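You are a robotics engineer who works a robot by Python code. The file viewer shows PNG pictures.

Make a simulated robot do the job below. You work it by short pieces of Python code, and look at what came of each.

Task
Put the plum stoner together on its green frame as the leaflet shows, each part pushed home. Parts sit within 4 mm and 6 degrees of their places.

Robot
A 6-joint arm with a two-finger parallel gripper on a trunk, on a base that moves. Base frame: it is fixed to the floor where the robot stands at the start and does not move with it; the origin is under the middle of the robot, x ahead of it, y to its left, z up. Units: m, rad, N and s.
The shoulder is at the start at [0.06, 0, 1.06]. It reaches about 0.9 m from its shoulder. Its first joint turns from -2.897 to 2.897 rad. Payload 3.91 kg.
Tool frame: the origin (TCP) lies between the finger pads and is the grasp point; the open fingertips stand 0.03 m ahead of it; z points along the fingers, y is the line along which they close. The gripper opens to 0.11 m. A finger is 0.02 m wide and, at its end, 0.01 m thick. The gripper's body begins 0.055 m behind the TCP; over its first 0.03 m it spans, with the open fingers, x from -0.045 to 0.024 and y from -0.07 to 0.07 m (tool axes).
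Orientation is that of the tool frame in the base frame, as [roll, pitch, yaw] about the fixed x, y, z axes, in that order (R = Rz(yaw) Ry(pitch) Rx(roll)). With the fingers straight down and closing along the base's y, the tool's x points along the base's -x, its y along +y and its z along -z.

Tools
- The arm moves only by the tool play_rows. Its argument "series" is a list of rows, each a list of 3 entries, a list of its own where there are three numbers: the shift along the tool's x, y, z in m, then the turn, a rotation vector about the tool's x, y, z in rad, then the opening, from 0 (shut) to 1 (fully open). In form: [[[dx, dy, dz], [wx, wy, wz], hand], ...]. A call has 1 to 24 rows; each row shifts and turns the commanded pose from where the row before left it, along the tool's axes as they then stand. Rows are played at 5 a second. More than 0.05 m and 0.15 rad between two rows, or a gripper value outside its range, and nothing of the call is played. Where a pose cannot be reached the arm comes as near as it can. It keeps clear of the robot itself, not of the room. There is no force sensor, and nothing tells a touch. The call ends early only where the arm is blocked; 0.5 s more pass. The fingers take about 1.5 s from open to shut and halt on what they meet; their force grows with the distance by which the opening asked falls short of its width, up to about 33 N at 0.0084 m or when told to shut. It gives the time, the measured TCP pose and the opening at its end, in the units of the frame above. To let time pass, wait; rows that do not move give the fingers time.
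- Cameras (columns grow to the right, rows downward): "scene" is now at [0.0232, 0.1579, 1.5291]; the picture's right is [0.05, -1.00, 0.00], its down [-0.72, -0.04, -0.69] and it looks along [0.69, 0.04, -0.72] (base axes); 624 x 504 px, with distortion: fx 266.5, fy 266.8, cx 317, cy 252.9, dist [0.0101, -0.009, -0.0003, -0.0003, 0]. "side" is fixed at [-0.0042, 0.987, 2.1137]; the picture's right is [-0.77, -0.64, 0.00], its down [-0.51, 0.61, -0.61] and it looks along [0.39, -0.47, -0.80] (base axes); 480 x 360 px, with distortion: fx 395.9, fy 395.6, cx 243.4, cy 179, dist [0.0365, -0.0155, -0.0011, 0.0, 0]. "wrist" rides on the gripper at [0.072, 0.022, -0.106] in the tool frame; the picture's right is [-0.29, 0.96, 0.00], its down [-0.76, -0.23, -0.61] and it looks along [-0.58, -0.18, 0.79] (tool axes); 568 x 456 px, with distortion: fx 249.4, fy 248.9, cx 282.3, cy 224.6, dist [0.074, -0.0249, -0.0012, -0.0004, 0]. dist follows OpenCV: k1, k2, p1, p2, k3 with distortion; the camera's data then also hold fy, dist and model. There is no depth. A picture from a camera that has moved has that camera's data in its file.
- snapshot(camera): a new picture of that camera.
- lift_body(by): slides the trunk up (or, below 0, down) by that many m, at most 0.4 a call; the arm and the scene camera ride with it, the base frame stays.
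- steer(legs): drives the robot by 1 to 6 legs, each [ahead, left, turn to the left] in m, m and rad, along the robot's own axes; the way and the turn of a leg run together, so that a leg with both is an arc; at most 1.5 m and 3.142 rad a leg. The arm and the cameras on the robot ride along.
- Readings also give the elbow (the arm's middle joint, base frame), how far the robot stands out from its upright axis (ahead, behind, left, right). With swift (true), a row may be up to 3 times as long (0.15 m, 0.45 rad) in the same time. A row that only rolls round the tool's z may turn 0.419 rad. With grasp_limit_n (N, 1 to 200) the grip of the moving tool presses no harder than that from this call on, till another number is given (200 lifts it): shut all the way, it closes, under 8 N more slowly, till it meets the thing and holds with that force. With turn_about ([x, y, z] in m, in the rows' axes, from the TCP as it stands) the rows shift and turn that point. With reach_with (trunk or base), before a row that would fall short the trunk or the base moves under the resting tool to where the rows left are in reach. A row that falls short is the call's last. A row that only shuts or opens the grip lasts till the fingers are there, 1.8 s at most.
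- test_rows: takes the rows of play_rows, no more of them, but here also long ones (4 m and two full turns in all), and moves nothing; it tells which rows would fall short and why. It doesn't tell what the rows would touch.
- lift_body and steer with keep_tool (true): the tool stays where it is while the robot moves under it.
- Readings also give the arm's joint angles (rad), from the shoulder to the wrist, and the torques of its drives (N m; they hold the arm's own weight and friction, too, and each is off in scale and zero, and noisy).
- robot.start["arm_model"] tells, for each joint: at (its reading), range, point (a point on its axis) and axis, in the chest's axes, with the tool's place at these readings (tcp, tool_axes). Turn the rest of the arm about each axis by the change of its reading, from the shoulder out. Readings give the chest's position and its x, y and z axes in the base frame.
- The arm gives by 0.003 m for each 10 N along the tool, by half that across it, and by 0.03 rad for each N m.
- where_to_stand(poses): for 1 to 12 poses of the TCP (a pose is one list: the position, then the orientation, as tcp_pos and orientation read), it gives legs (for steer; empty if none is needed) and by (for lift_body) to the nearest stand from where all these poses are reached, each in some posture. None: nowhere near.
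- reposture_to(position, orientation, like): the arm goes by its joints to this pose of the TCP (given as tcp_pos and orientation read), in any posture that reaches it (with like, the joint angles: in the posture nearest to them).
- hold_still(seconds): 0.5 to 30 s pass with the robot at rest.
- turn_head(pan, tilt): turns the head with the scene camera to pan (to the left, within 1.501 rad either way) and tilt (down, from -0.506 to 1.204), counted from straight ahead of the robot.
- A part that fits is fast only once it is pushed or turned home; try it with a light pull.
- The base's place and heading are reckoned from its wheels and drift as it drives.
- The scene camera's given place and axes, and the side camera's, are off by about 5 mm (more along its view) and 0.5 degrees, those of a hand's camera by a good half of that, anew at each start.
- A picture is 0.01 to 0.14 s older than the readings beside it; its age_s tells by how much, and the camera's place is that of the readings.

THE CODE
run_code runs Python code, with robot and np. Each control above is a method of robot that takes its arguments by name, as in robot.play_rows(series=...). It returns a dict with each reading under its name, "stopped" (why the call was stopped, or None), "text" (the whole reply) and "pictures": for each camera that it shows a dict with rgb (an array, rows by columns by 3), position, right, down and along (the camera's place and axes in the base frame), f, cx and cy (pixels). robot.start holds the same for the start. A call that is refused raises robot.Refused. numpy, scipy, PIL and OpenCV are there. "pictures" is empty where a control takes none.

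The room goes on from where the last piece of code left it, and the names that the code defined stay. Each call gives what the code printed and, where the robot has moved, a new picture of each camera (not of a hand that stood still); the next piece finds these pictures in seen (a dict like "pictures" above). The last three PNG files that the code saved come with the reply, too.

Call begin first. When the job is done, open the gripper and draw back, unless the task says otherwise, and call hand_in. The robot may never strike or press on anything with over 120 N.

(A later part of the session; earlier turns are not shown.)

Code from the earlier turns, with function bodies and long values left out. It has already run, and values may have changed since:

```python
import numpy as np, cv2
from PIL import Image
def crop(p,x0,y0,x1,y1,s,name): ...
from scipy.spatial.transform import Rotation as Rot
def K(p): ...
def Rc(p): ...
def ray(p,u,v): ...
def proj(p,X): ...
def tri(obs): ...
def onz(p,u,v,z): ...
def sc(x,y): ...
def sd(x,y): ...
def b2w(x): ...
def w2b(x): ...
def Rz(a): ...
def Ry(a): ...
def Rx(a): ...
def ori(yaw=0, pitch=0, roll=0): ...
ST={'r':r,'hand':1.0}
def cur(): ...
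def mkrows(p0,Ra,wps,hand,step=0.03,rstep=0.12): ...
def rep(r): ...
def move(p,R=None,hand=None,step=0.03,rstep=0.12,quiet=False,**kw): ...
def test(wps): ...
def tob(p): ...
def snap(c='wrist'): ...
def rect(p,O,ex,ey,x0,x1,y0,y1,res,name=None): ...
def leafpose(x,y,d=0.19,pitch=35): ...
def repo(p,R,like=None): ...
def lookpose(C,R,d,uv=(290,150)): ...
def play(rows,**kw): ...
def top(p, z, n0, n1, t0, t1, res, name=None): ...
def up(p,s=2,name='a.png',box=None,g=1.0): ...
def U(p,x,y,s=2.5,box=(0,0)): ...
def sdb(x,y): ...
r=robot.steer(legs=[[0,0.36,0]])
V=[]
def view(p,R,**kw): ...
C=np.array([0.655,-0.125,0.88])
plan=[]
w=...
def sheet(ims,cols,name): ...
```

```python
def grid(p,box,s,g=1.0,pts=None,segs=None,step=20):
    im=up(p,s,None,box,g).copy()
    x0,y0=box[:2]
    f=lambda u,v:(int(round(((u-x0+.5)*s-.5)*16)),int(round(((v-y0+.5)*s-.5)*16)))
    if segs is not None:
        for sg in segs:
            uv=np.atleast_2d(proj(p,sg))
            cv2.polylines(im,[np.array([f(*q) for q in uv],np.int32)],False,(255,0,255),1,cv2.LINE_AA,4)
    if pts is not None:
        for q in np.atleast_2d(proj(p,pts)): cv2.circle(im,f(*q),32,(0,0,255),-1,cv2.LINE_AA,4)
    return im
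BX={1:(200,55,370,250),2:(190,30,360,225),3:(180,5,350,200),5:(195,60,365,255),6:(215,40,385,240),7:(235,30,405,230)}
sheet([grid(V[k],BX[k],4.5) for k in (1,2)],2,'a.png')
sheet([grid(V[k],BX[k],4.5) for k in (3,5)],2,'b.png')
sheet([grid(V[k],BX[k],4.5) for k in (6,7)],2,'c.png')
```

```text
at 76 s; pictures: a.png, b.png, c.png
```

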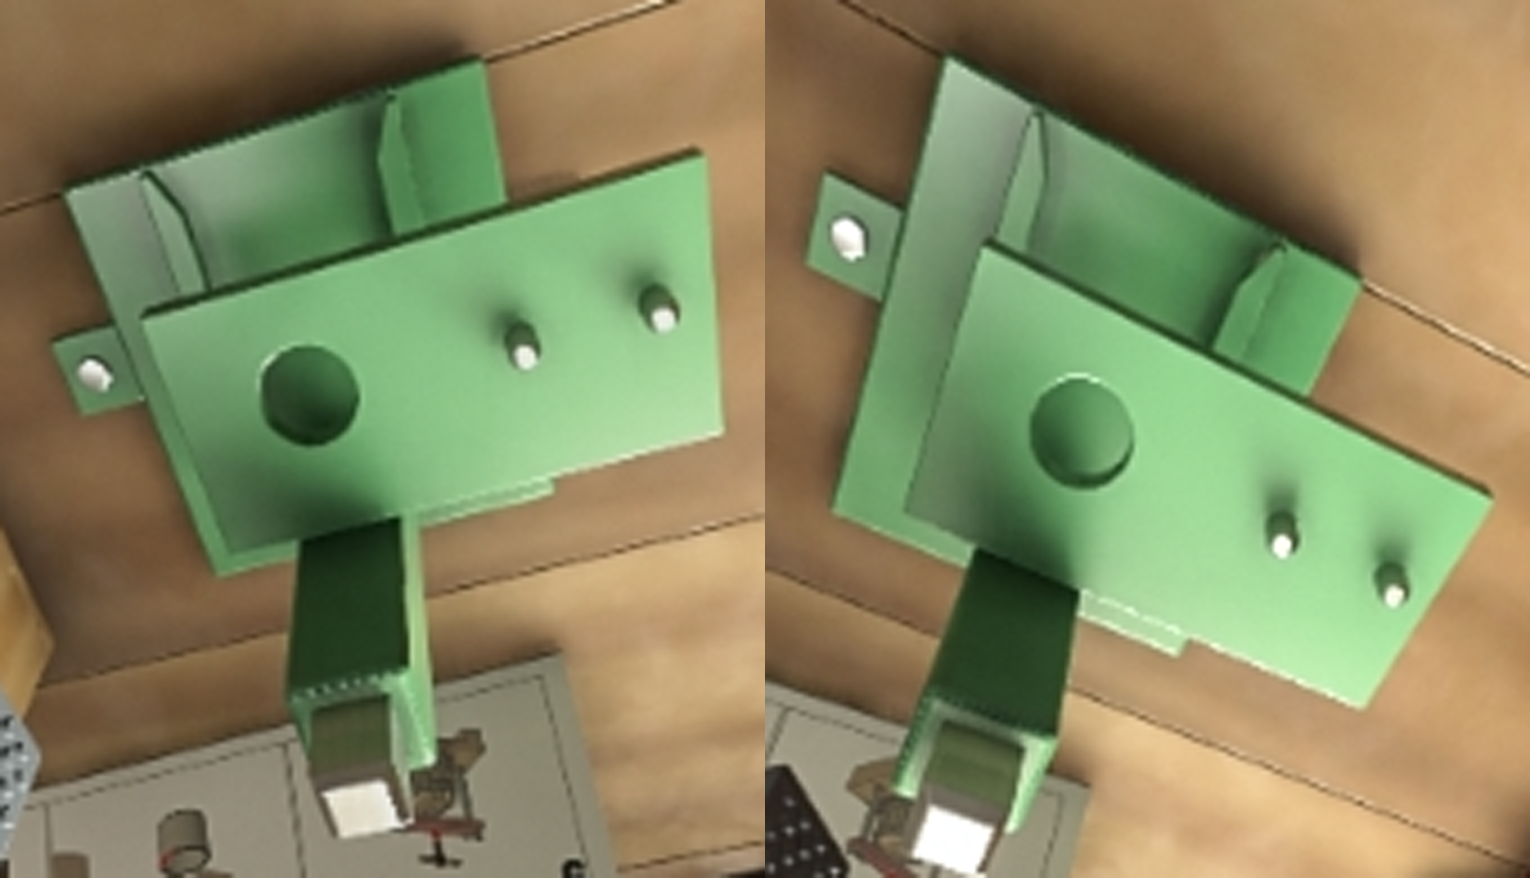

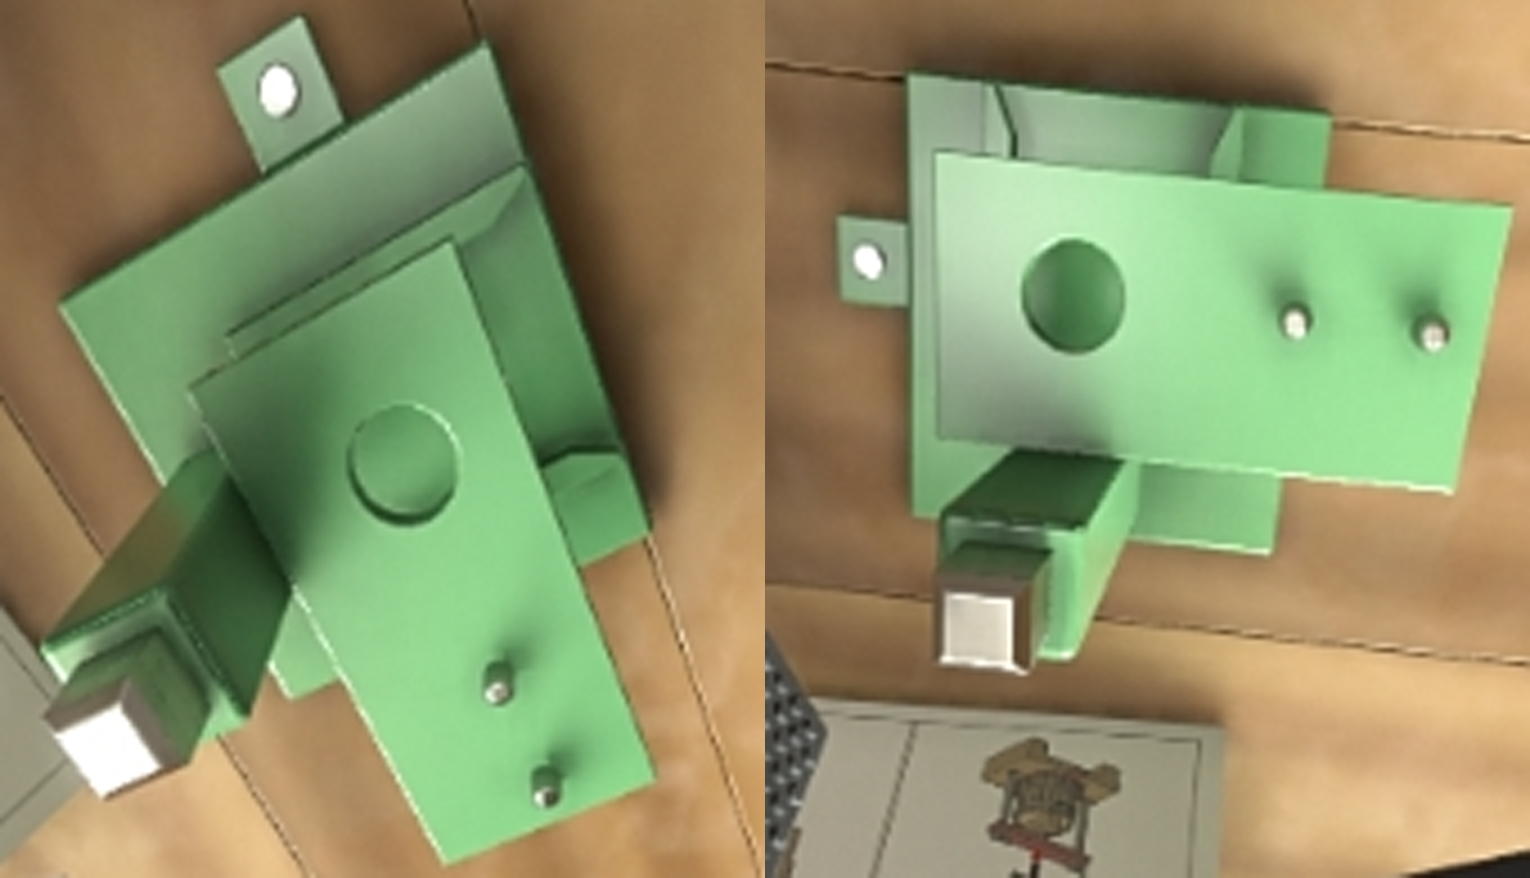

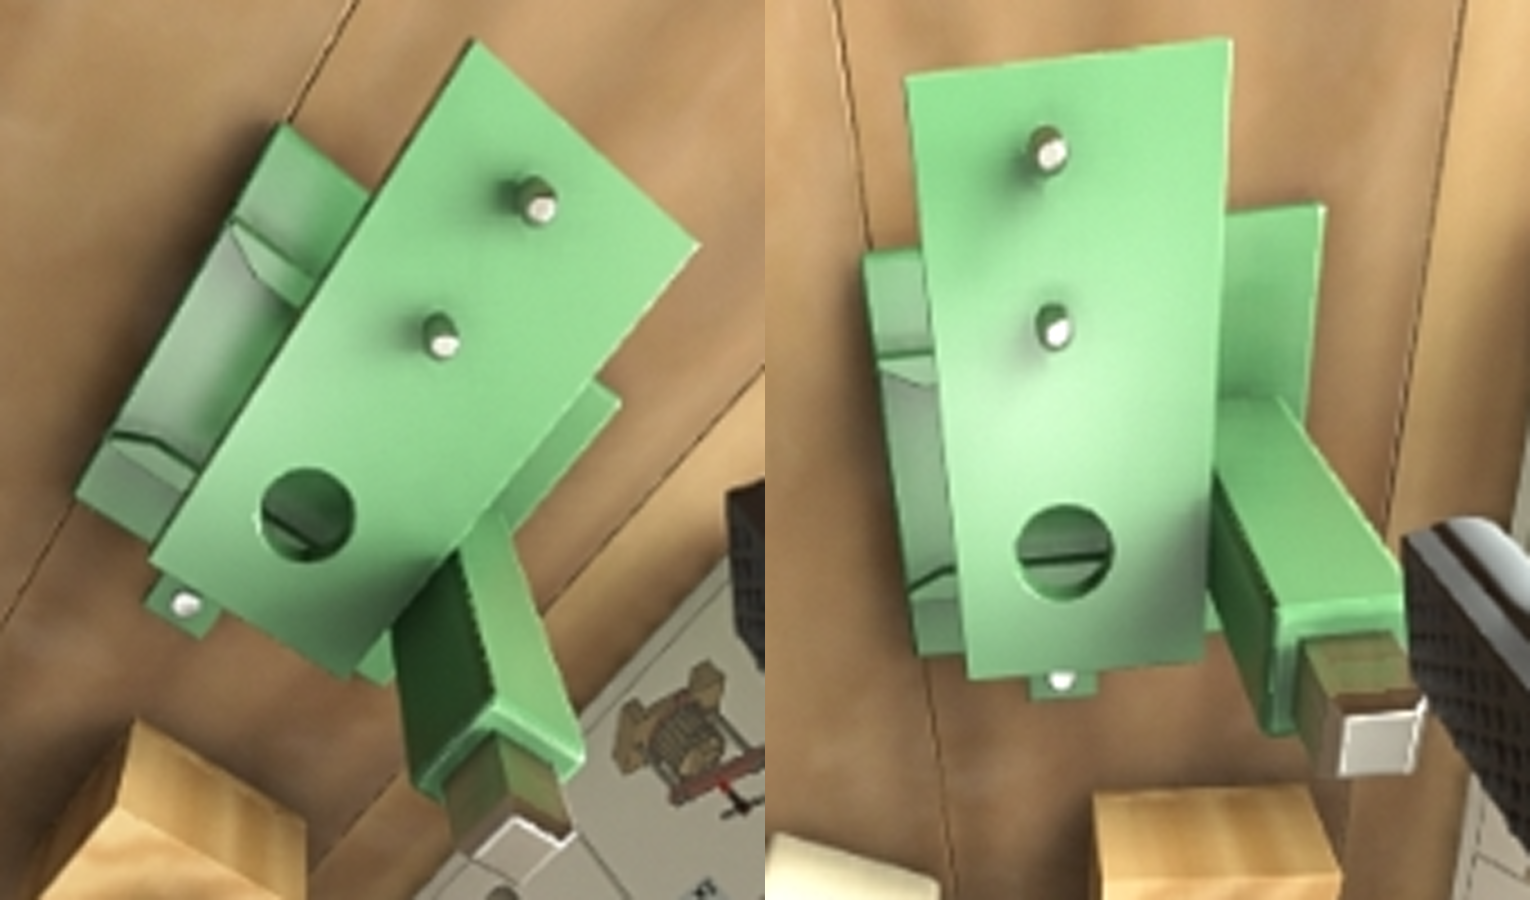

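```python
from scipy.optimize import least_squares
NM=['DFR','DFL','DBL','DBR','HOLE','PIN1','PIN2','PEG','SCREW','BFR','BFL','BBL','BBR']
PK={1:(0,[(143,320),(705,156),(723,431),(229,556),(309,395),(525,356),(664,317),(360,810),(93,375),(65,193),(484,63),(555,491),(218,576)]),
2:(765,[(985,247),(1493,499),(1364,708),(905,510),(1082,432),(1282,544),(1393,594),(954,840),(847,238),(947,56),(1362,283),(1178,656),(833,511)]),
3:(0,[(452,240),(656,777),(446,864),(190,390),(405,464),(498,690),(546,795),(108,751),(278,90),(485,43),(649,532),(291,699),(61,306)]),
5:(765,[(935,152),(1512,207),(1452,492),(938,437),(1073,295),(1295,324),(1432,337),(978,629),(868,261),(910,74),(1331,115),(1271,553),(914,515)]),
6:(0,[(153,563),(477,40),(700,245),(347,679),(307,514),(444,345),(540,208),(517,851),(186,605),(78,496),(287,124),(621,402),(385,686)]),
7:(765,[(970,680),(907,77),(1232,39),(1203,658),(1065,552),(1056,334),(1050,155),(1379,743),(1061,680),(917,656),(865,255),(1325,206),None])}
OB=[]
for k,(off,L) in PK.items():
    for j,q in enumerate(L):
        if q: OB.append((k,j)+U(V[k],q[0]-off,q[1],4.5,BX[k])[1:])
X0=np.array([tri([(V[k],u,v) for k,jj,u,v in OB if jj==j])[0] for j in range(len(NM))])
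HT0=np.mean([v['R'].T@(v['position']-v['tcp']) for v in V],0); HR0=Rot.from_matrix([v['R'].T@Rc(v) for v in V]).mean().as_matrix()
print(HT0)
def fused(v):   # tool pose: mean of the two noisy readings (tcp and camera)
    R2=Rc(v)@HR0.T; R=Rot.from_matrix([v['R'],R2]).mean().as_matrix()
    p=(v['tcp']+v['position']-R2@HT0)/2; return p,R
def mkcam(v,p,R,HT,HR):
    q=dict(v); M=R@HR; q['position']=p+R@HT; q['right'],q['down'],q['along']=M.T; q['tcp']=p; q['R']=R; return q
ks=list(PK)
def unpack(x):
    HT=HT0+x[:3]; HR=Rot.from_rotvec(x[3:6]).as_matrix()@HR0; cams={}
    for i,k in enumerate(ks):
        p,R=fused(V[k]); d=x[6+6*i:12+6*i]; cams[k]=mkcam(V[k],p+d[:3],Rot.from_rotvec(d[3:]).as_matrix()@R,HT,HR)
    return HT,HR,cams,x[6+6*len(ks):].reshape(-1,3)
def res(x):
    HT,HR,cams,X=unpack(x); r=[]
    for k in ks:
        o=[q for q in OB if q[0]==k]; r.append(((proj(cams[k],X[[q[1] for q in o]])-np.array([q[2:] for q in o]))/0.3).ravel())
    r.append(x[:3]/0.003); r.append(x[3:6]/0.006)
    d=x[6:6+6*len(ks)].reshape(-1,6); r.append((d[:,:3]/0.0006).ravel()); r.append((d[:,3:]/0.0015).ravel())
    return np.concatenate(r)
s=least_squares(res,np.r_[np.zeros(6+6*len(ks)),X0.ravel()],x_scale=0.001)
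HT,HR,cams,X=unpack(s.x); cov=np.linalg.inv(s.jac.T@s.jac)
print(s.x[:6],np.sqrt(np.diag(cov))[:6],np.sqrt(np.mean(s.fun[:len(OB)*2]**2))*0.3); print(s.x[6:6+36].reshape(-1,6))
for n,x,x0 in zip(NM,X,X0): print(n,x,x-x0)
```

```text
[ 0.0721  0.0222 -0.1068]
[ 0.001  -0.0004  0.0001  0.0002 -0.002   0.0009] [0.0011 0.0006 0.0029 0.0014 0.002  0.005 ] 0.20862208521277412
[[ 0.0005  0.     -0.0004 -0.0006 -0.0001  0.0021]
 [-0.     -0.0007  0.0005  0.001   0.0004 -0.0013]
 [-0.0003  0.0002 -0.0003 -0.0001 -0.0002 -0.0005]
 [-0.0001  0.0003  0.      0.0001  0.0001 -0.0012]
 [ 0.0001 -0.0002  0.0003 -0.0014  0.0003 -0.0005]
 [-0.0002  0.0004 -0.0001  0.001  -0.0005  0.0013]]
DFR [ 0.6363 -0.186   0.8767] [-0.0004 -0.0005 -0.0003]
DFL [ 0.6404 -0.0529  0.8742] [-0.0002 -0.0002 -0.0007]
DBL [ 0.7048 -0.0549  0.8748] [ 0.0001 -0.0002 -0.0009]
DBR [ 0.7003 -0.188   0.8751] [-0.0003 -0.0005 -0.0002]
HOLE [ 0.6647 -0.1536  0.8743] [-0.0003 -0.0005 -0.0005]
PIN1 [ 0.6667 -0.0999  0.8868] [-0.0002 -0.0004 -0.0007]
PIN2 [ 0.6677 -0.0678  0.8863] [-0.0001 -0.0002 -0.0008]
PEG [ 0.7168 -0.1549  0.9778] [ 0.     -0.0007 -0.0007]
SCREW [ 0.6625 -0.2254  0.8073] [-0.0003 -0.0005  0.0001]
BFR [ 0.6148 -0.2109  0.8074] [-0.0003 -0.0005 -0.0001]
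BFL [ 0.6182 -0.0924  0.8057] [-0.0002 -0.0003 -0.0003]
BBL [ 0.741  -0.0965  0.8058] [ 0.0002 -0.0005 -0.0008]
BBR [ 0.7372 -0.2142  0.8074] [-0.0012 -0.0003  0.0028]
at 76 s; pictures: none, as the robot has not moved
```

```python
def cal(v):
    p,R=fused(v); return mkcam(v,p,R,HT,HR)
def toolcam(v): return mkcam(v,np.zeros(3),np.eye(3),HT,HR)
def rectz(x0,x1,y0,y1,z): return np.array([[x0,y0,z],[x1,y0,z],[x1,y1,z],[x0,y1,z],[x0,y0,z]],float)
def circ(x,y,z,r,n=24): a=np.linspace(0,2*np.pi,n+1); return np.c_[x+r*np.cos(a),y+r*np.sin(a),z+0*a]
def fing(o):
    return [rectz(-.01,.01,s*o/2,s*(o/2+.01),.03) for s in (1,-1)]+[np.array([[x,s*o/2,.03],[x,s*o/2,-.03]]) for s in (1,-1) for x in (-.01,.01)]
tc=toolcam(V[4])
sheet([grid(tc,(110,180,230,300),6,1.3,segs=fing(0.11)),grid(tc,(360,130,480,250),6,1.3,segs=fing(0.11))],2,'a.png')
yaw=np.arctan2(*( (X[1]-X[0]+X[2]-X[3])[[0,1]]*[-1,1])); print(np.degrees(yaw))
FO=np.array([X[4,0],X[4,1],X[:5,2].mean()]); FR=Rz(np.degrees(yaw))
for n,x in zip(NM,X): print(n,FR.T@(x-FO))
def Uc(k,x,y,off=0): return (cams[k],)+U(V[k],x-off,y,4.5,BX[k])[1:]
def F_(x): return FR.T@(x-FO)
for n,o in [('railR tip',[Uc(1,141,174),Uc(2,1036,112,765),Uc(3,522,165),Uc(6,113,438)]),
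 ('railR knee',[Uc(1,180,223),Uc(2,1041,180,765),Uc(3,489,229),Uc(6,160,451)]),
 ('railL tip',[Uc(1,395,100),Uc(2,1283,249,765),Uc(3,615,453),Uc(6,232,228)]),
 ('railL knee',[Uc(1,380,157),Uc(2,1237,293,765),Uc(6,257,280),Uc(7,924,385,765)]),
 ('peg top c1',[Uc(1,322,794),Uc(2,931,803,765),Uc(3,119,703),Uc(5,945,594,765)]),
 ('peg top c2',[Uc(1,385,780),Uc(2,996,834,765),Uc(3,160,768),Uc(5,1012,599,765)]),
 ('peg sh FL',[Uc(1,393,755),Uc(2,1012,817,765),Uc(3,187,765),Uc(5,1028,585,765),Uc(6,520,808),Uc(7,1329,700,765)]),
 ('peg base FL',[Uc(1,384,697),Uc(2,1022,750,765),Uc(5,1052,550,765),Uc(6,495,732),Uc(7,1305,642,765)]),
 ('peg base FR',[Uc(1,314,714),Uc(2,946,716,765),Uc(3,163,630),Uc(5,963,543,765)]),
 ('post FL',[Uc(1,408,668),Uc(2,1058,738,765),Uc(5,1086,530,765),Uc(6,495,697),Uc(7,1275,610,765)]),
 ]:
    x,e=tri(o); print(n,F_(x),e)
```

```text
-1.8470088749845726
DFR [-0.0273 -0.0332  0.0016]
DFL [-0.0275  0.0999 -0.0008]
DBL [ 0.0368  0.1    -0.0002]
DBR [ 0.0366 -0.0332  0.0001]
HOLE [ 0.      0.     -0.0007]
PIN1 [0.0002 0.0538 0.0117]
PIN2 [0.0002 0.0858 0.0113]
PEG [0.0521 0.0003 0.1028]
SCREW [ 0.     -0.0719 -0.0677]
BFR [-0.0481 -0.0588 -0.0676]
BFL [-0.0485  0.0597 -0.0694]
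BBL [ 0.0744  0.0596 -0.0693]
BBR [ 0.0743 -0.0582 -0.0676]
railR tip [-0.0474 -0.0354 -0.0641] [[0.6, 0.2], [-0.1, -0.2], [0.2, -0.4], [-0.0, 0.2]]
railR knee [-0.0349 -0.0283 -0.0575] [[0.3, -0.0], [0.4, 0.8], [-0.1, -0.8], [-0.4, 0.0]]
railL tip [-0.0472  0.0342 -0.0623] [[-1.0, 0.3], [-0.5, 0.1], [0.9, 0.2], [0.9, -0.6]]
railL knee [-0.0353  0.028  -0.0584] [[-0.2, 1.1], [0.8, -1.3], [0.6, -0.4], [0.2, 0.4]]
peg top c1 [ 0.046  -0.006   0.1024] [[0.5, -0.2], [-0.2, 0.2], [-0.2, -0.1], [-0.4, -0.3]]
peg top c2 [0.0458 0.0069 0.1034] [[-0.1, 0.7], [-0.4, -1.0], [0.6, 0.4], [0.4, 0.5]]
peg sh FL [0.0431 0.0091 0.1011] [[-0.4, 2.0], [-0.2, -0.1], [-0.4, 0.8], [0.2, -0.0], [-1.7, -2.5], [0.4, 0.1]]
peg base FL [0.0434 0.0085 0.0761] [[0.7, -0.0], [-0.2, 0.0], [-0.8, 0.4], [-0.1, -0.0], [-0.7, -0.2]]
peg base FR [ 0.0425 -0.0082  0.0772] [[-0.0, -0.4], [-0.0, 0.9], [-0.7, -0.3], [0.3, -0.9]]
post FL [0.0383 0.0149 0.0746] [[0.3, 0.0], [0.1, 0.1], [-0.7, -0.4], [0.0, -0.3], [0.3, -0.0]]
at 76 s; pictures: a.png
```

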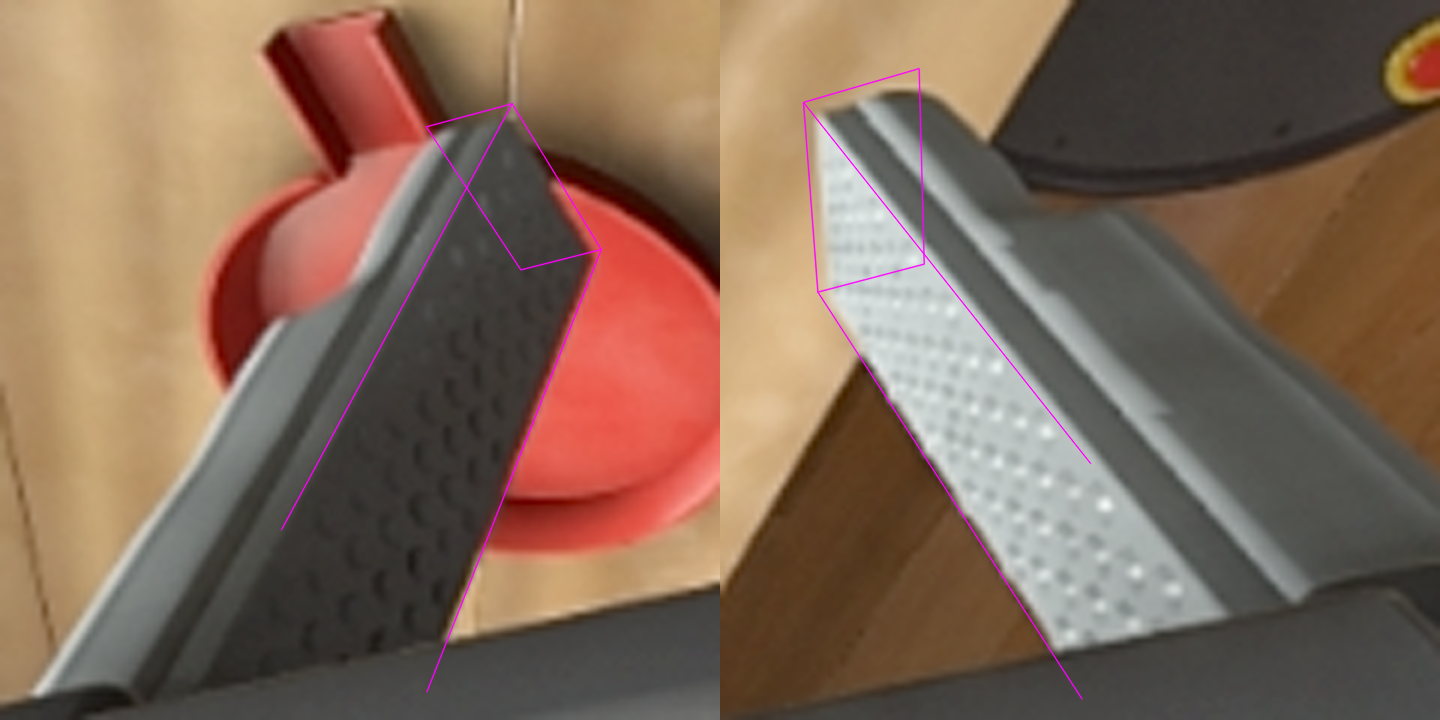

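```python
from scipy.ndimage import map_coordinates, gaussian_filter
FRAME=[rectz(-.0274,.0367,-.0332,.1,0),circ(0,0,0,.0128),rectz(-.0483,.0744,-.059,.059,-.0685),rectz(.0458,.0584,-.0063,.0063,.103)]
FEXTRA=[rectz(.0367,.0675,-.0153,.0153,.076),rectz(.043,.061,-.009,.009,.076),circ(0,.0538,0,.0035,12),circ(0,.0858,0,.0035,12),circ(0,.0538,.0115,.0025,12),circ(0,.0858,.0115,.0025,12),
  np.array([[-.0475,.035,-.058],[-.035,.028,-.058],[.035,.028,-.058]]),np.array([[-.0475,-.035,-.058],[-.035,-.028,-.058],[.035,-.028,-.058]])]
FOCC=[(-.0274,.0367,-.0332,.1,-.008,0),(.0367,.0675,-.0153,.0153,-.0685,.076),(.043,.061,-.009,.009,.076,.1)]
def xf(segs,O,R): return [O+s@R.T for s in segs]
def dens(segs,ds=0.003):
    Pn=[];T=[]
    for s in segs:
        for a,b in zip(s[:-1],s[1:]):
            L=np.linalg.norm(b-a); n=max(1,int(L/ds))
            for k in range(n): Pn.append(a+(b-a)*(k+.5)/n); T.append((b-a)/L)
    return np.array(Pn),np.array(T)
def hitbox(o,Pn,bx,m=0.0012):
    d=o-Pn; d/=np.linalg.norm(d,axis=1)[:,None]; lo=np.array(bx[0::2]); hi=np.array(bx[1::2])
    with np.errstate(all='ignore'):
        t1=(lo-Pn)/d; t2=(hi-Pn)/d
    tn=np.minimum(t1,t2).max(1); tf=np.maximum(t1,t2).min(1)
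    return (tf>np.maximum(tn,0)+m)
def gripocc(c,Pw,o):
    Pt=(Pw-c['tcp'])@c['R']; oc=(c['position']-c['tcp'])@c['R']; h=np.zeros(len(Pw),bool)
    for bx in [(-.012,.012,o/2-.001,o/2+.013,-.06,.032),(-.012,.012,-o/2-.013,-o/2+.001,-.06,.032),(-.012,.012,o/2,o/2+.02,-.06,.012),(-.012,.012,-o/2-.02,-o/2,-.06,.012),(-.05,.02,-.075,.075,-.1,-.052)]: h|=hitbox(oc,Pt,bx,0)
    return h
def edgematch(c,Pw,Tw,rng):
    im=gaussian_filter(c['rgb'].astype(float),(0.6,0.6,0)); uv=np.atleast_2d(proj(c,Pw)); tv=np.atleast_2d(proj(c,Pw+Tw*1e-4))-uv; tv/=np.linalg.norm(tv,axis=1)[:,None]; nv=tv[:,::-1]*[1,-1]
    s=np.arange(-rng-1,rng+1.01,0.25); prof=0
    for a in (-1,0,1):
        q=uv[:,None]+s[None,:,None]*nv[:,None]+a*tv[:,None]
        prof=prof+np.stack([map_coordinates(im[...,k],[q[...,1],q[...,0]],order=1,mode='nearest') for k in range(3)],-1)/3
    g=np.linalg.norm(prof[:,4:]-prof[:,:-4],axis=-1); ss=s[2:-2]
    j=(g*np.exp(-(ss/(1.5*rng))**2)).argmax(1); gm=g[np.arange(len(j)),j]
    ok=(gm>6)&(j>0)&(j<len(ss)-1)&(uv[:,0]>3)&(uv[:,0]<c['rgb'].shape[1]-4)&(uv[:,1]>3)&(uv[:,1]<c['rgb'].shape[0]-4)
    return uv+ss[j][:,None]*nv,nv,ok
def fitpose(cs,segs,O,R,occ=(),free=(0,1,2,5),rngs=(6,4,2.5,1.5),sig=(.01,.01,.003,.02,.02,.05),ds=0.003,wocc=None,quiet=False):
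    Pm,Tm=dens(segs,ds); O0,R0_=np.array(O,float),R.copy(); free=list(free); x=np.zeros(len(free)); sig=np.array(sig)[free]
    def pose(x):
        d=np.zeros(6); d[free]=x; return O0+d[:3],Rot.from_rotvec(d[3:]).as_matrix()@R0_
    for rg in rngs:
        O,R=pose(x); M=[]
        for c in cs:
            Pw=O+Pm@R.T; oc=(c['position']-O)@R; h=gripocc(c,Pw,c.get('open',.11)) if 'tcp' in c else np.zeros(len(Pw),bool)
            for bx in occ: h|=hitbox(oc,Pm,bx)
            if wocc is not None: h|=wocc(c,Pw)
            q,nv,ok=edgematch(c,Pw,Tm@R.T,rg); ok&=~h
            if ok.sum()>2: M.append((c,Pm[ok],q[ok],nv[ok]))
        def f(x):
            O,R=pose(x); return np.concatenate([((proj(c,O+P_@R.T)-q)*nv).sum(1) for c,P_,q,nv in M]+[x/sig*0.5])
        s=least_squares(f,x,loss='cauchy',f_scale=max(.4,rg/4),x_scale=.001); x=s.x
    O,R=pose(x)
    if not quiet: print('fit',O,'rot',np.round(Rot.from_matrix(R).as_euler('xyz',degrees=True),2),'n',len(s.fun),'med',round(float(np.median(abs(s.fun))),2))
    return O,R
def boxaround(c,Pw,m=12):
    uv=np.atleast_2d(proj(c,Pw)); H,W_=c['rgb'].shape[:2]
    return (int(max(0,uv[:,0].min()-m)),int(max(0,uv[:,1].min()-m)),int(min(W_,uv[:,0].max()+m)),int(min(H,uv[:,1].max()+m)))
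def ov(c,segs,size=700,g=1.0,m=12,box=None,draw=True):
    bx=box or boxaround(c,np.vstack(segs),m); s=size/max(bx[2]-bx[0],bx[3]-bx[1]); return grid(c,bx,s,g,segs=segs if draw else None)
CV=[cal(v) for v in V]
for c in CV: fitpose([c],FRAME,FO,FR,FOCC)
FO,FR=fitpose(CV,FRAME,FO,FR,FOCC)
sheet([ov(CV[k],xf(FRAME+FEXTRA,FO,FR)) for k in (1,4,8,9)],2,'a.png')
```

```text
fit [ 0.6654 -0.154   0.8753] rot [ 0.   0.  -1.9] n 229 med 0.22
fit [ 0.6638 -0.1534  0.8767] rot [ 0.    0.   -1.91] n 289 med 0.23
fit [ 0.665  -0.153   0.8752] rot [ 0.    0.   -1.53] n 293 med 0.24
fit [ 0.6652 -0.1536  0.8763] rot [ 0.    0.   -1.93] n 285 med 0.24
fit [ 0.6642 -0.1549  0.8775] rot [ 0.    0.   -1.75] n 266 med 0.24
fit [ 0.6651 -0.1537  0.8761] rot [ 0.   0.  -1.6] n 284 med 0.25
fit [ 0.6639 -0.153   0.8768] rot [ 0.    0.   -1.87] n 256 med 0.21
fit [ 0.6647 -0.1536  0.8768] rot [ 0.    0.   -1.92] n 250 med 0.23
fit [ 0.6646 -0.1529  0.8774] rot [ 0.   0.  -2.2] n 249 med 0.24
fit [ 0.6648 -0.1528  0.8761] rot [ 0.    0.   -1.98] n 244 med 0.21
fit [ 0.6631 -0.1519  0.8781] rot [ 0.    0.   -1.84] n 224 med 0.02
fit [ 0.6647 -0.1534  0.8758] rot [ 0.    0.   -1.83] n 2813 med 0.27
at 76 s; pictures: a.png
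```

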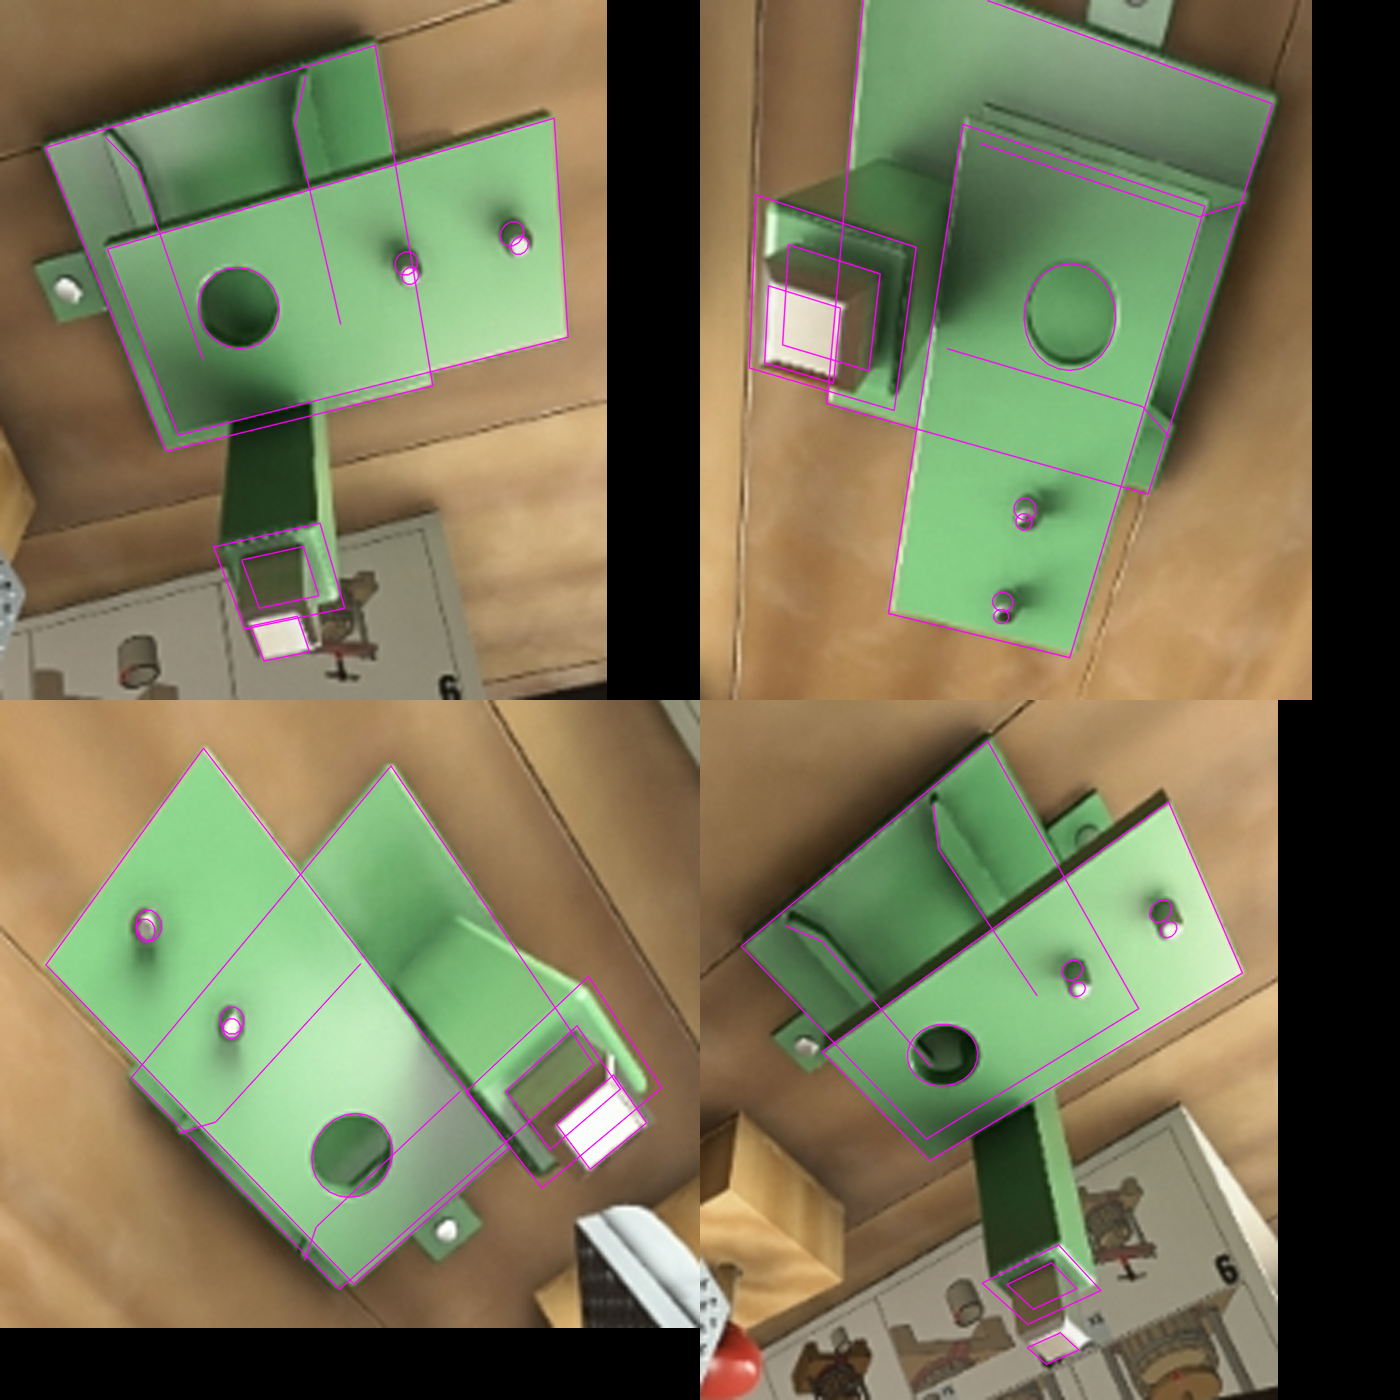

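```python
def view(p,R,**kw):
    r=move(p,R,**kw); return look()
def look():
    r=robot.snapshot(camera='wrist'); w=tob(r['pictures']['wrist']); w['tcp'],w['R']=cur(); w['open']=ST['r']['opening']; return cal(w)
move([0.60,-0.15,1.06],ori(0,0))
b1=view([0.585,-0.29,1.0],ori(0,0))
b2=view([0.585,-0.29,1.0],ori(-60,0))
b3=view([0.60,-0.28,1.0],ori(-120,0))
Cb=np.array([0.585,-0.335,0.83]); bb=Cb+np.array([[a,b,c] for a in(-.06,.06) for b in(-.045,.045) for c in (-.03,.03)])
BB=[boxaround(c,bb,0) for c in (b1,b2,b3)]; print(BB)
sheet([grid(c,bx,4.5) for c,bx in zip((b1,b2,b3),BB)],3,'a.png')
```

```text
tcp [ 0.6003 -0.1535  1.062 ] z [-0.      0.0026 -1.    ] y [-0.0016  1.      0.0026] open 0.1101 stop None q [-0.1   0.53  0.    1.59  0.    1.02  0.1 ]
tcp [ 0.5853 -0.2863  0.9992] z [-0.002   0.0026 -1.    ] y [0.0004 1.     0.0026] open 0.1101 stop None q [ 0.22  0.64  0.    1.67  0.    0.84 -0.22]
tcp [ 0.583  -0.2904  0.9994] z [ 0.0006 -0.0043 -1.    ] y [ 0.8692  0.4944 -0.0016] open 0.1101 stop None q [ 0.23  0.63  0.    1.67 -0.    0.84  0.83]
tcp [ 0.5995 -0.281   0.9999] z [ 0.005  -0.0006 -1.    ] y [ 0.8664 -0.4993  0.0046] open 0.1101 stop None q [0.2  0.66 0.   1.62 0.   0.86 1.9 ]
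[(159, 53, 295, 206), (216, 100, 344, 216), (242, 88, 382, 231)]
at 84 s; pictures: scene, wrist, side, a.png
```

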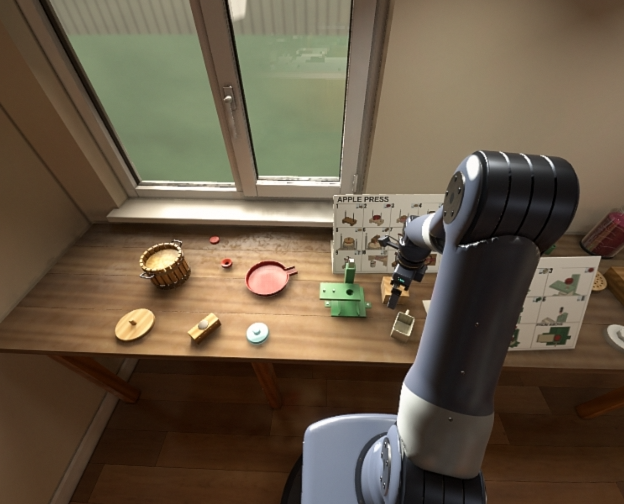

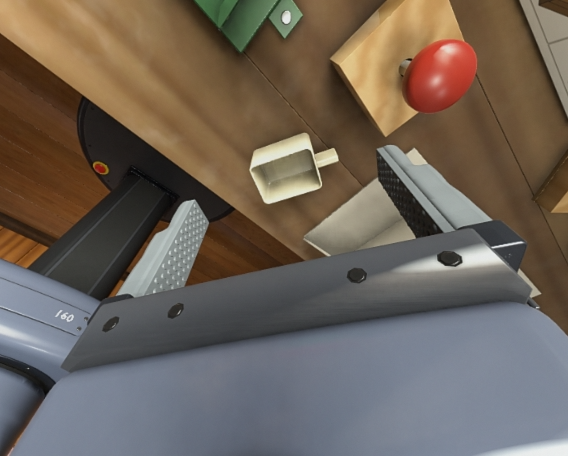

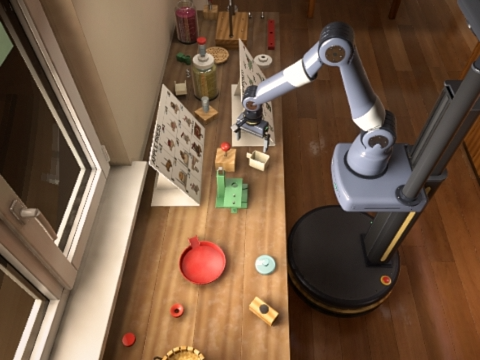

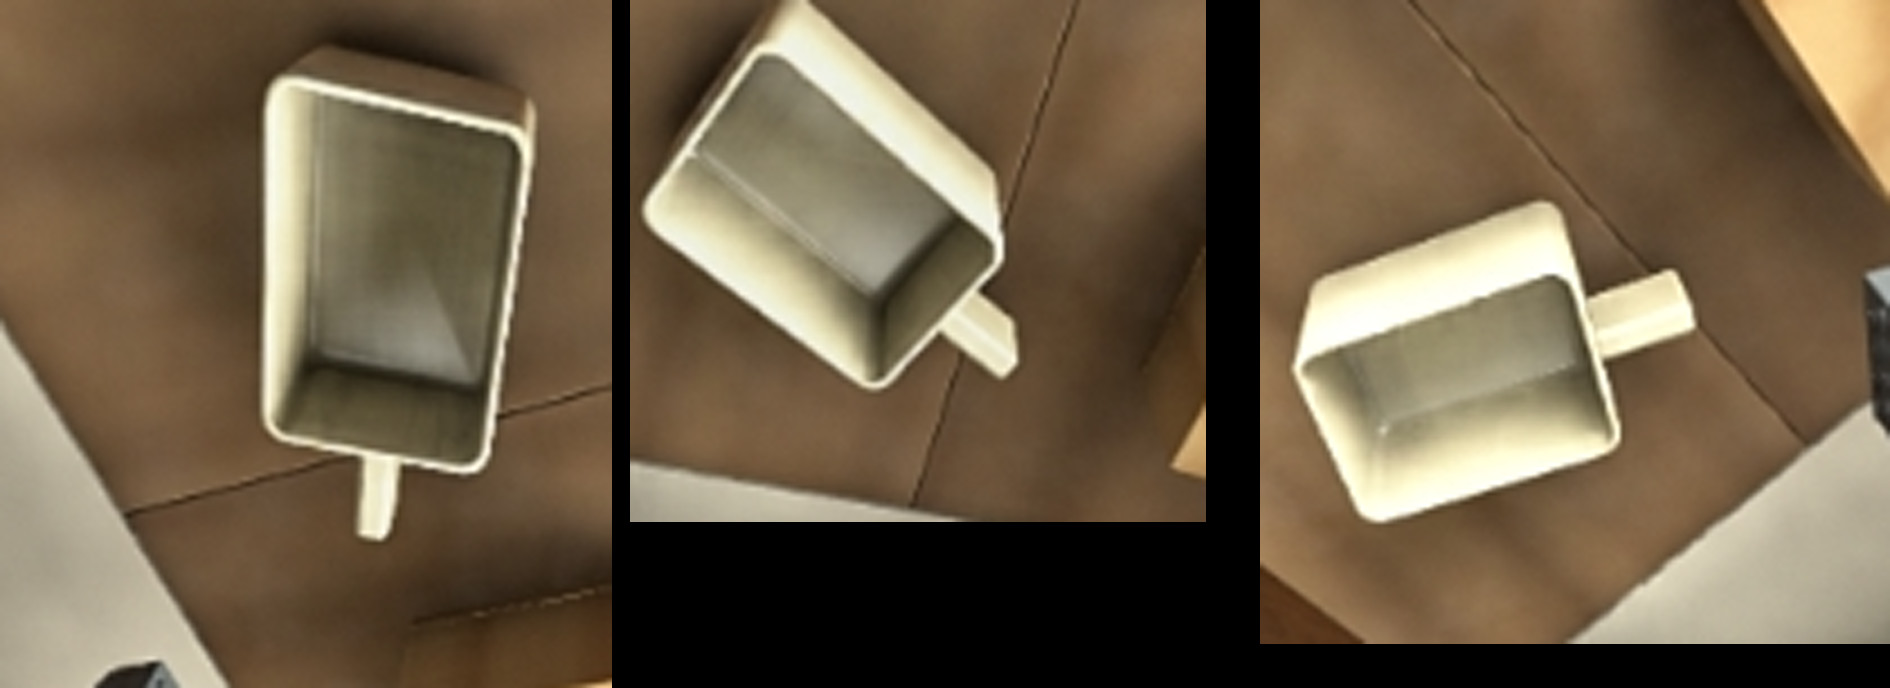

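```python
bs=(b1,b2,b3)
def Ub(k,x,y): return U(bs[k],x-630*k,y,4.5,BB[k])
pts={}
for n,o in [('rim A',[Ub(0,264,68),Ub(1,638,211),Ub(2,1368,528)]),('rim B',[Ub(0,534,128),Ub(1,765,40),Ub(2,1291,364)]),('rim C',[Ub(0,488,477),Ub(1,1008,250),Ub(2,1568,262)]),('rim D',[Ub(0,262,438),Ub(1,877,397),Ub(2,1625,448)]),
  ('handle top end',[Ub(0,373,540),Ub(1,1011,371),Ub(2,1692,318)]),('handle bot end',[Ub(1,1017,331),Ub(2,1676,270)]),('bot C',[Ub(1,998,178),Ub(2,1557,197)]),('bot B',[Ub(0,534,93),Ub(2,1314,278)])]:
    x,e=tri(o); pts[n]=x; print(n,x,e)
print('knob',tri([(CV[0],242,233.5),(CV[2],59.5,104),(CV[5],95,156),(b3,440,76)]))
print('leaf',tri([(CV[0],108,76),(b3,303,238)]),tri([(CV[0],190,197),(b3,414,148)]))
A_,B_,C_,D_=[pts['rim '+k] for k in 'ABCD']
print(np.linalg.norm(A_-B_),np.linalg.norm(C_-D_),np.linalg.norm(A_-D_),np.linalg.norm(B_-C_),(A_+B_+C_+D_)/4,np.degrees(np.arctan2(*(C_+D_-A_-B_)[[1,0]])))
```

```text
rim A [ 0.5212 -0.3251  0.8506] [[0.0, -0.1], [-0.2, 0.9], [-0.5, -0.6]]
rim B [ 0.545  -0.2803  0.8537] [[-1.2, 1.3], [-0.2, -0.8], [-0.6, -0.2]]
rim C [ 0.6069 -0.3112  0.8549] [[-1.0, 0.0], [1.3, -0.9], [-0.5, 0.7]]
rim D [ 0.5843 -0.3573  0.8529] [[-0.6, -0.1], [0.7, -0.4], [-0.2, 0.3]]
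handle top end [ 0.6168 -0.3448  0.8482] [[-0.8, 0.1], [0.8, -0.5], [-0.5, 0.4]]
handle bot end [ 0.6191 -0.3439  0.825 ] [[0.4, -1.0], [0.6, 1.0]]
bot C [ 0.607  -0.3152  0.7978] [[0.0, -0.1], [0.1, 0.1]]
bot B [ 0.5455 -0.2808  0.7974] [[-0.6, 0.5], [-0.6, -0.3]]
knob (array([ 0.706 , -0.3197,  0.9137]), [[-0.2, 0.6], [-1.3, -0.9], [1.0, 0.2], [-1.0, -0.5]])
leaf (array([ 0.4915, -0.4263,  0.8071]), [[0.2, -0.1], [0.1, 0.1]]) (array([ 0.6813, -0.423 ,  0.8035]), [[-0.1, 0.1], [-0.1, -0.1]])
0.05088978254449506 0.05139747429219856 0.07094674280543782 0.06917656748472145 [ 0.5644 -0.3185  0.853 ] -26.793732196257718
at 84 s; pictures: none, as the robot has not moved
```

```python
def rrect(hx,hy,z): return [np.array([[-hx+.004,s*hy,z],[hx-.004,s*hy,z]]) for s in(1,-1)]+[np.array([[s*hx,-hy+.004,z],[s*hx,hy-.004,z]]) for s in(1,-1)]
BOX=rrect(.035,.0255,.052)+rrect(.035,.0255,0)+[rectz(.035,.059,-.0035,.0035,.047)]
BOCC=[(-.035,.035,-.0255,.0255,0,.052)]
BO,BR=fitpose(bs,BOX,[0.5644,-0.3185,0.801],Rz(-26.8),BOCC,rngs=(3,2,1.5))
sheet([ov(c,xf(BOX,BO,BR),500) for c in bs],3,'a.png')
def yawof(R): return float(np.degrees(np.arctan2(R[1,0],R[0,0])))
yb=yawof(BR)
pg=BO+BR@[-0.005,0,0]
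move([pg[0],pg[1],0.99],ori(yb),hand=0.8)
move([pg[0],pg[1],0.92],ori(yb),step=0.02)
```

```text
fit [ 0.5636 -0.3192  0.7997] rot [  0.     0.   -26.72] n 338 med 0.42
tcp [ 0.5601 -0.3169  0.9905] z [-0.0042  0.005  -1.    ] y [0.447  0.8945 0.0026] open 0.0881 stop None q [0.31 0.63 0.   1.72 0.01 0.8  0.15]
tcp [ 0.5584 -0.3162  0.9178] z [ 0.0015 -0.0037 -1.    ] y [ 0.447   0.8945 -0.0026] open 0.0881 stop None q [ 0.3   0.79  0.    1.74 -0.    0.6   0.16]
at 88 s; pictures: scene, wrist, side, a.png
```

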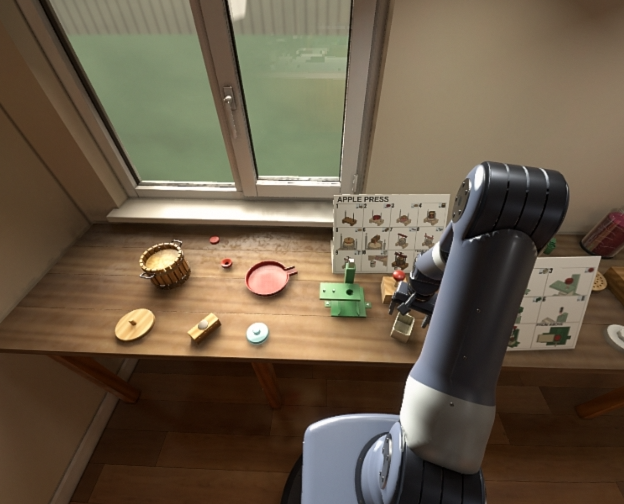

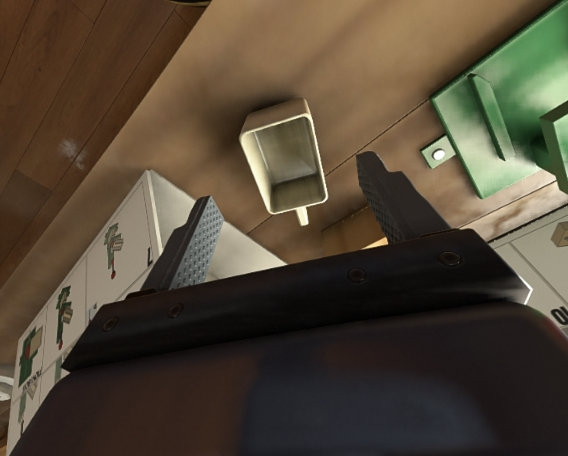

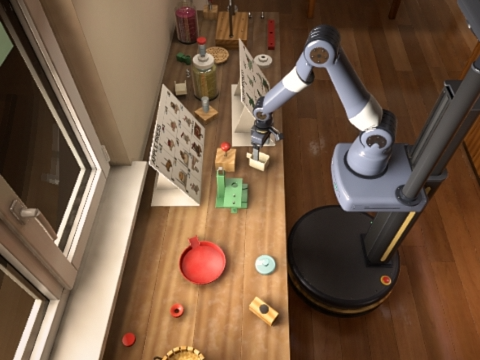

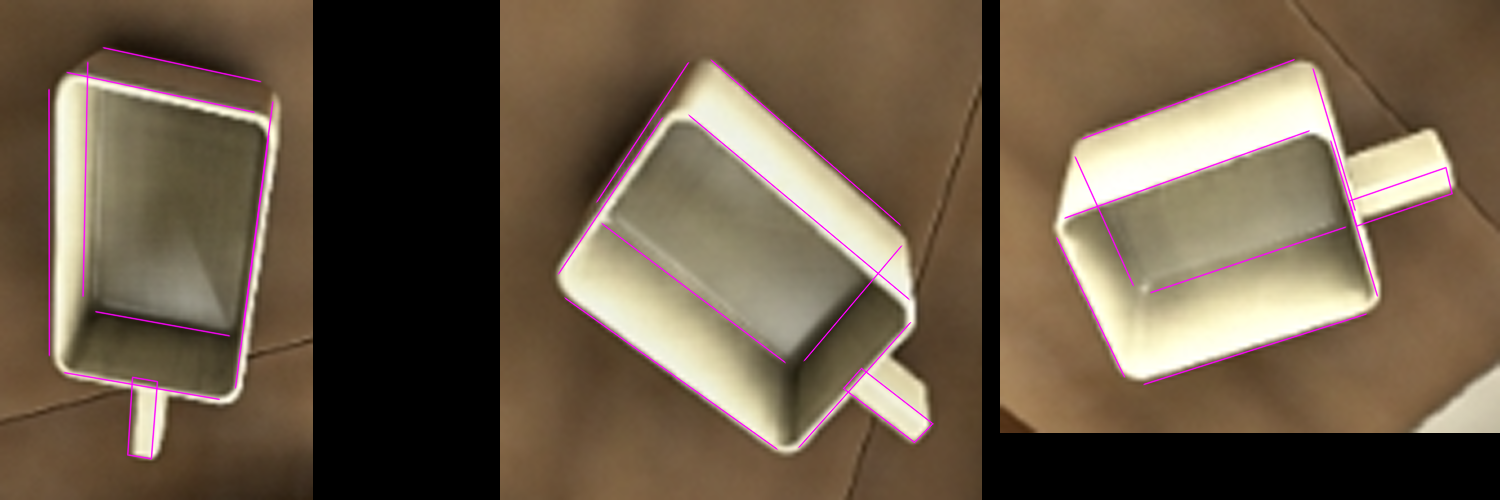

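```python
move([pg[0],pg[1],0.94],ori(yb))
r=robot.lift_body(by=-0.08,keep_tool=True); ST['r']=r; rep(r)
def rv(R,Rr): return Rot.from_matrix(R@Rr.T).as_rotvec()
L=[]
for i in range(8):
    d=0.01*(1 if i%2==0 else -1)
    r=play([[[d,0,0],[0,0,0],0.8]]); p,R=cur(); c=look()
    r2=robot.hold_still(seconds=0.5); ST['r']=r2; p2,R2=cur()
    O_,R_=fitpose([c],BOX,BO,BR,BOCC,free=(0,1,5),rngs=(3,2,1.5),quiet=True)
    print(p,rv(R,ori(yb)),p2-p,O_-BO-(c['tcp']-p))
```

```text
tcp [ 0.5582 -0.3186  0.9397] z [ 0.0024 -0.0019 -1.    ] y [ 0.455   0.8905 -0.0006] open 0.0881 stop None q [ 0.31  0.74  0.    1.75 -0.    0.65  0.17]
tcp [ 0.5578 -0.3184  0.9404] z [ 0.0006 -0.001  -1.    ] y [ 0.455   0.8905 -0.0006] open 0.0881 stop None q [ 0.31  0.56  0.    1.72 -0.    0.86  0.17]
[ 0.5492 -0.3131  0.94  ] [-0.0019 -0.0024 -0.006 ] [ 0.0001 -0.0001  0.    ] [-0.0001  0.0013  0.0007]
[ 0.5595 -0.3179  0.9397] [-0.001  -0.0006 -0.006 ] [-0.      0.0001  0.0001] [0.0021 0.0009 0.0002]
[ 0.5492 -0.3131  0.9384] [-0.0019 -0.0024 -0.006 ] [0.0001 0.     0.0001] [ 0.0002  0.0013 -0.0001]
[ 0.5594 -0.3176  0.9378] [-0.001  -0.0006 -0.006 ] [-0.      0.0001  0.0002] [ 0.0026  0.0006 -0.0003]
[ 0.5495 -0.3123  0.9379] [-0.0019 -0.0024 -0.006 ] [ 0.0002 -0.0001  0.0001] [ 0.0006  0.0021 -0.0004]
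[ 0.558  -0.3191  0.9391] [-0.001  -0.0006 -0.006 ] [ 0.0001 -0.0001  0.    ] [ 0.001  -0.0002  0.0008]
[ 0.5507 -0.3133  0.9388] [-0.0019 -0.0024 -0.006 ] [ 0.0001 -0.0002 -0.0001] [0.0011 0.0011 0.0003]
[ 0.5595 -0.3186  0.9387] [-0.001  -0.0006 -0.006 ] [-0.0001  0.0001  0.0001] [0.0018 0.0003 0.0003]
at 99 s; pictures: scene, wrist, side
```

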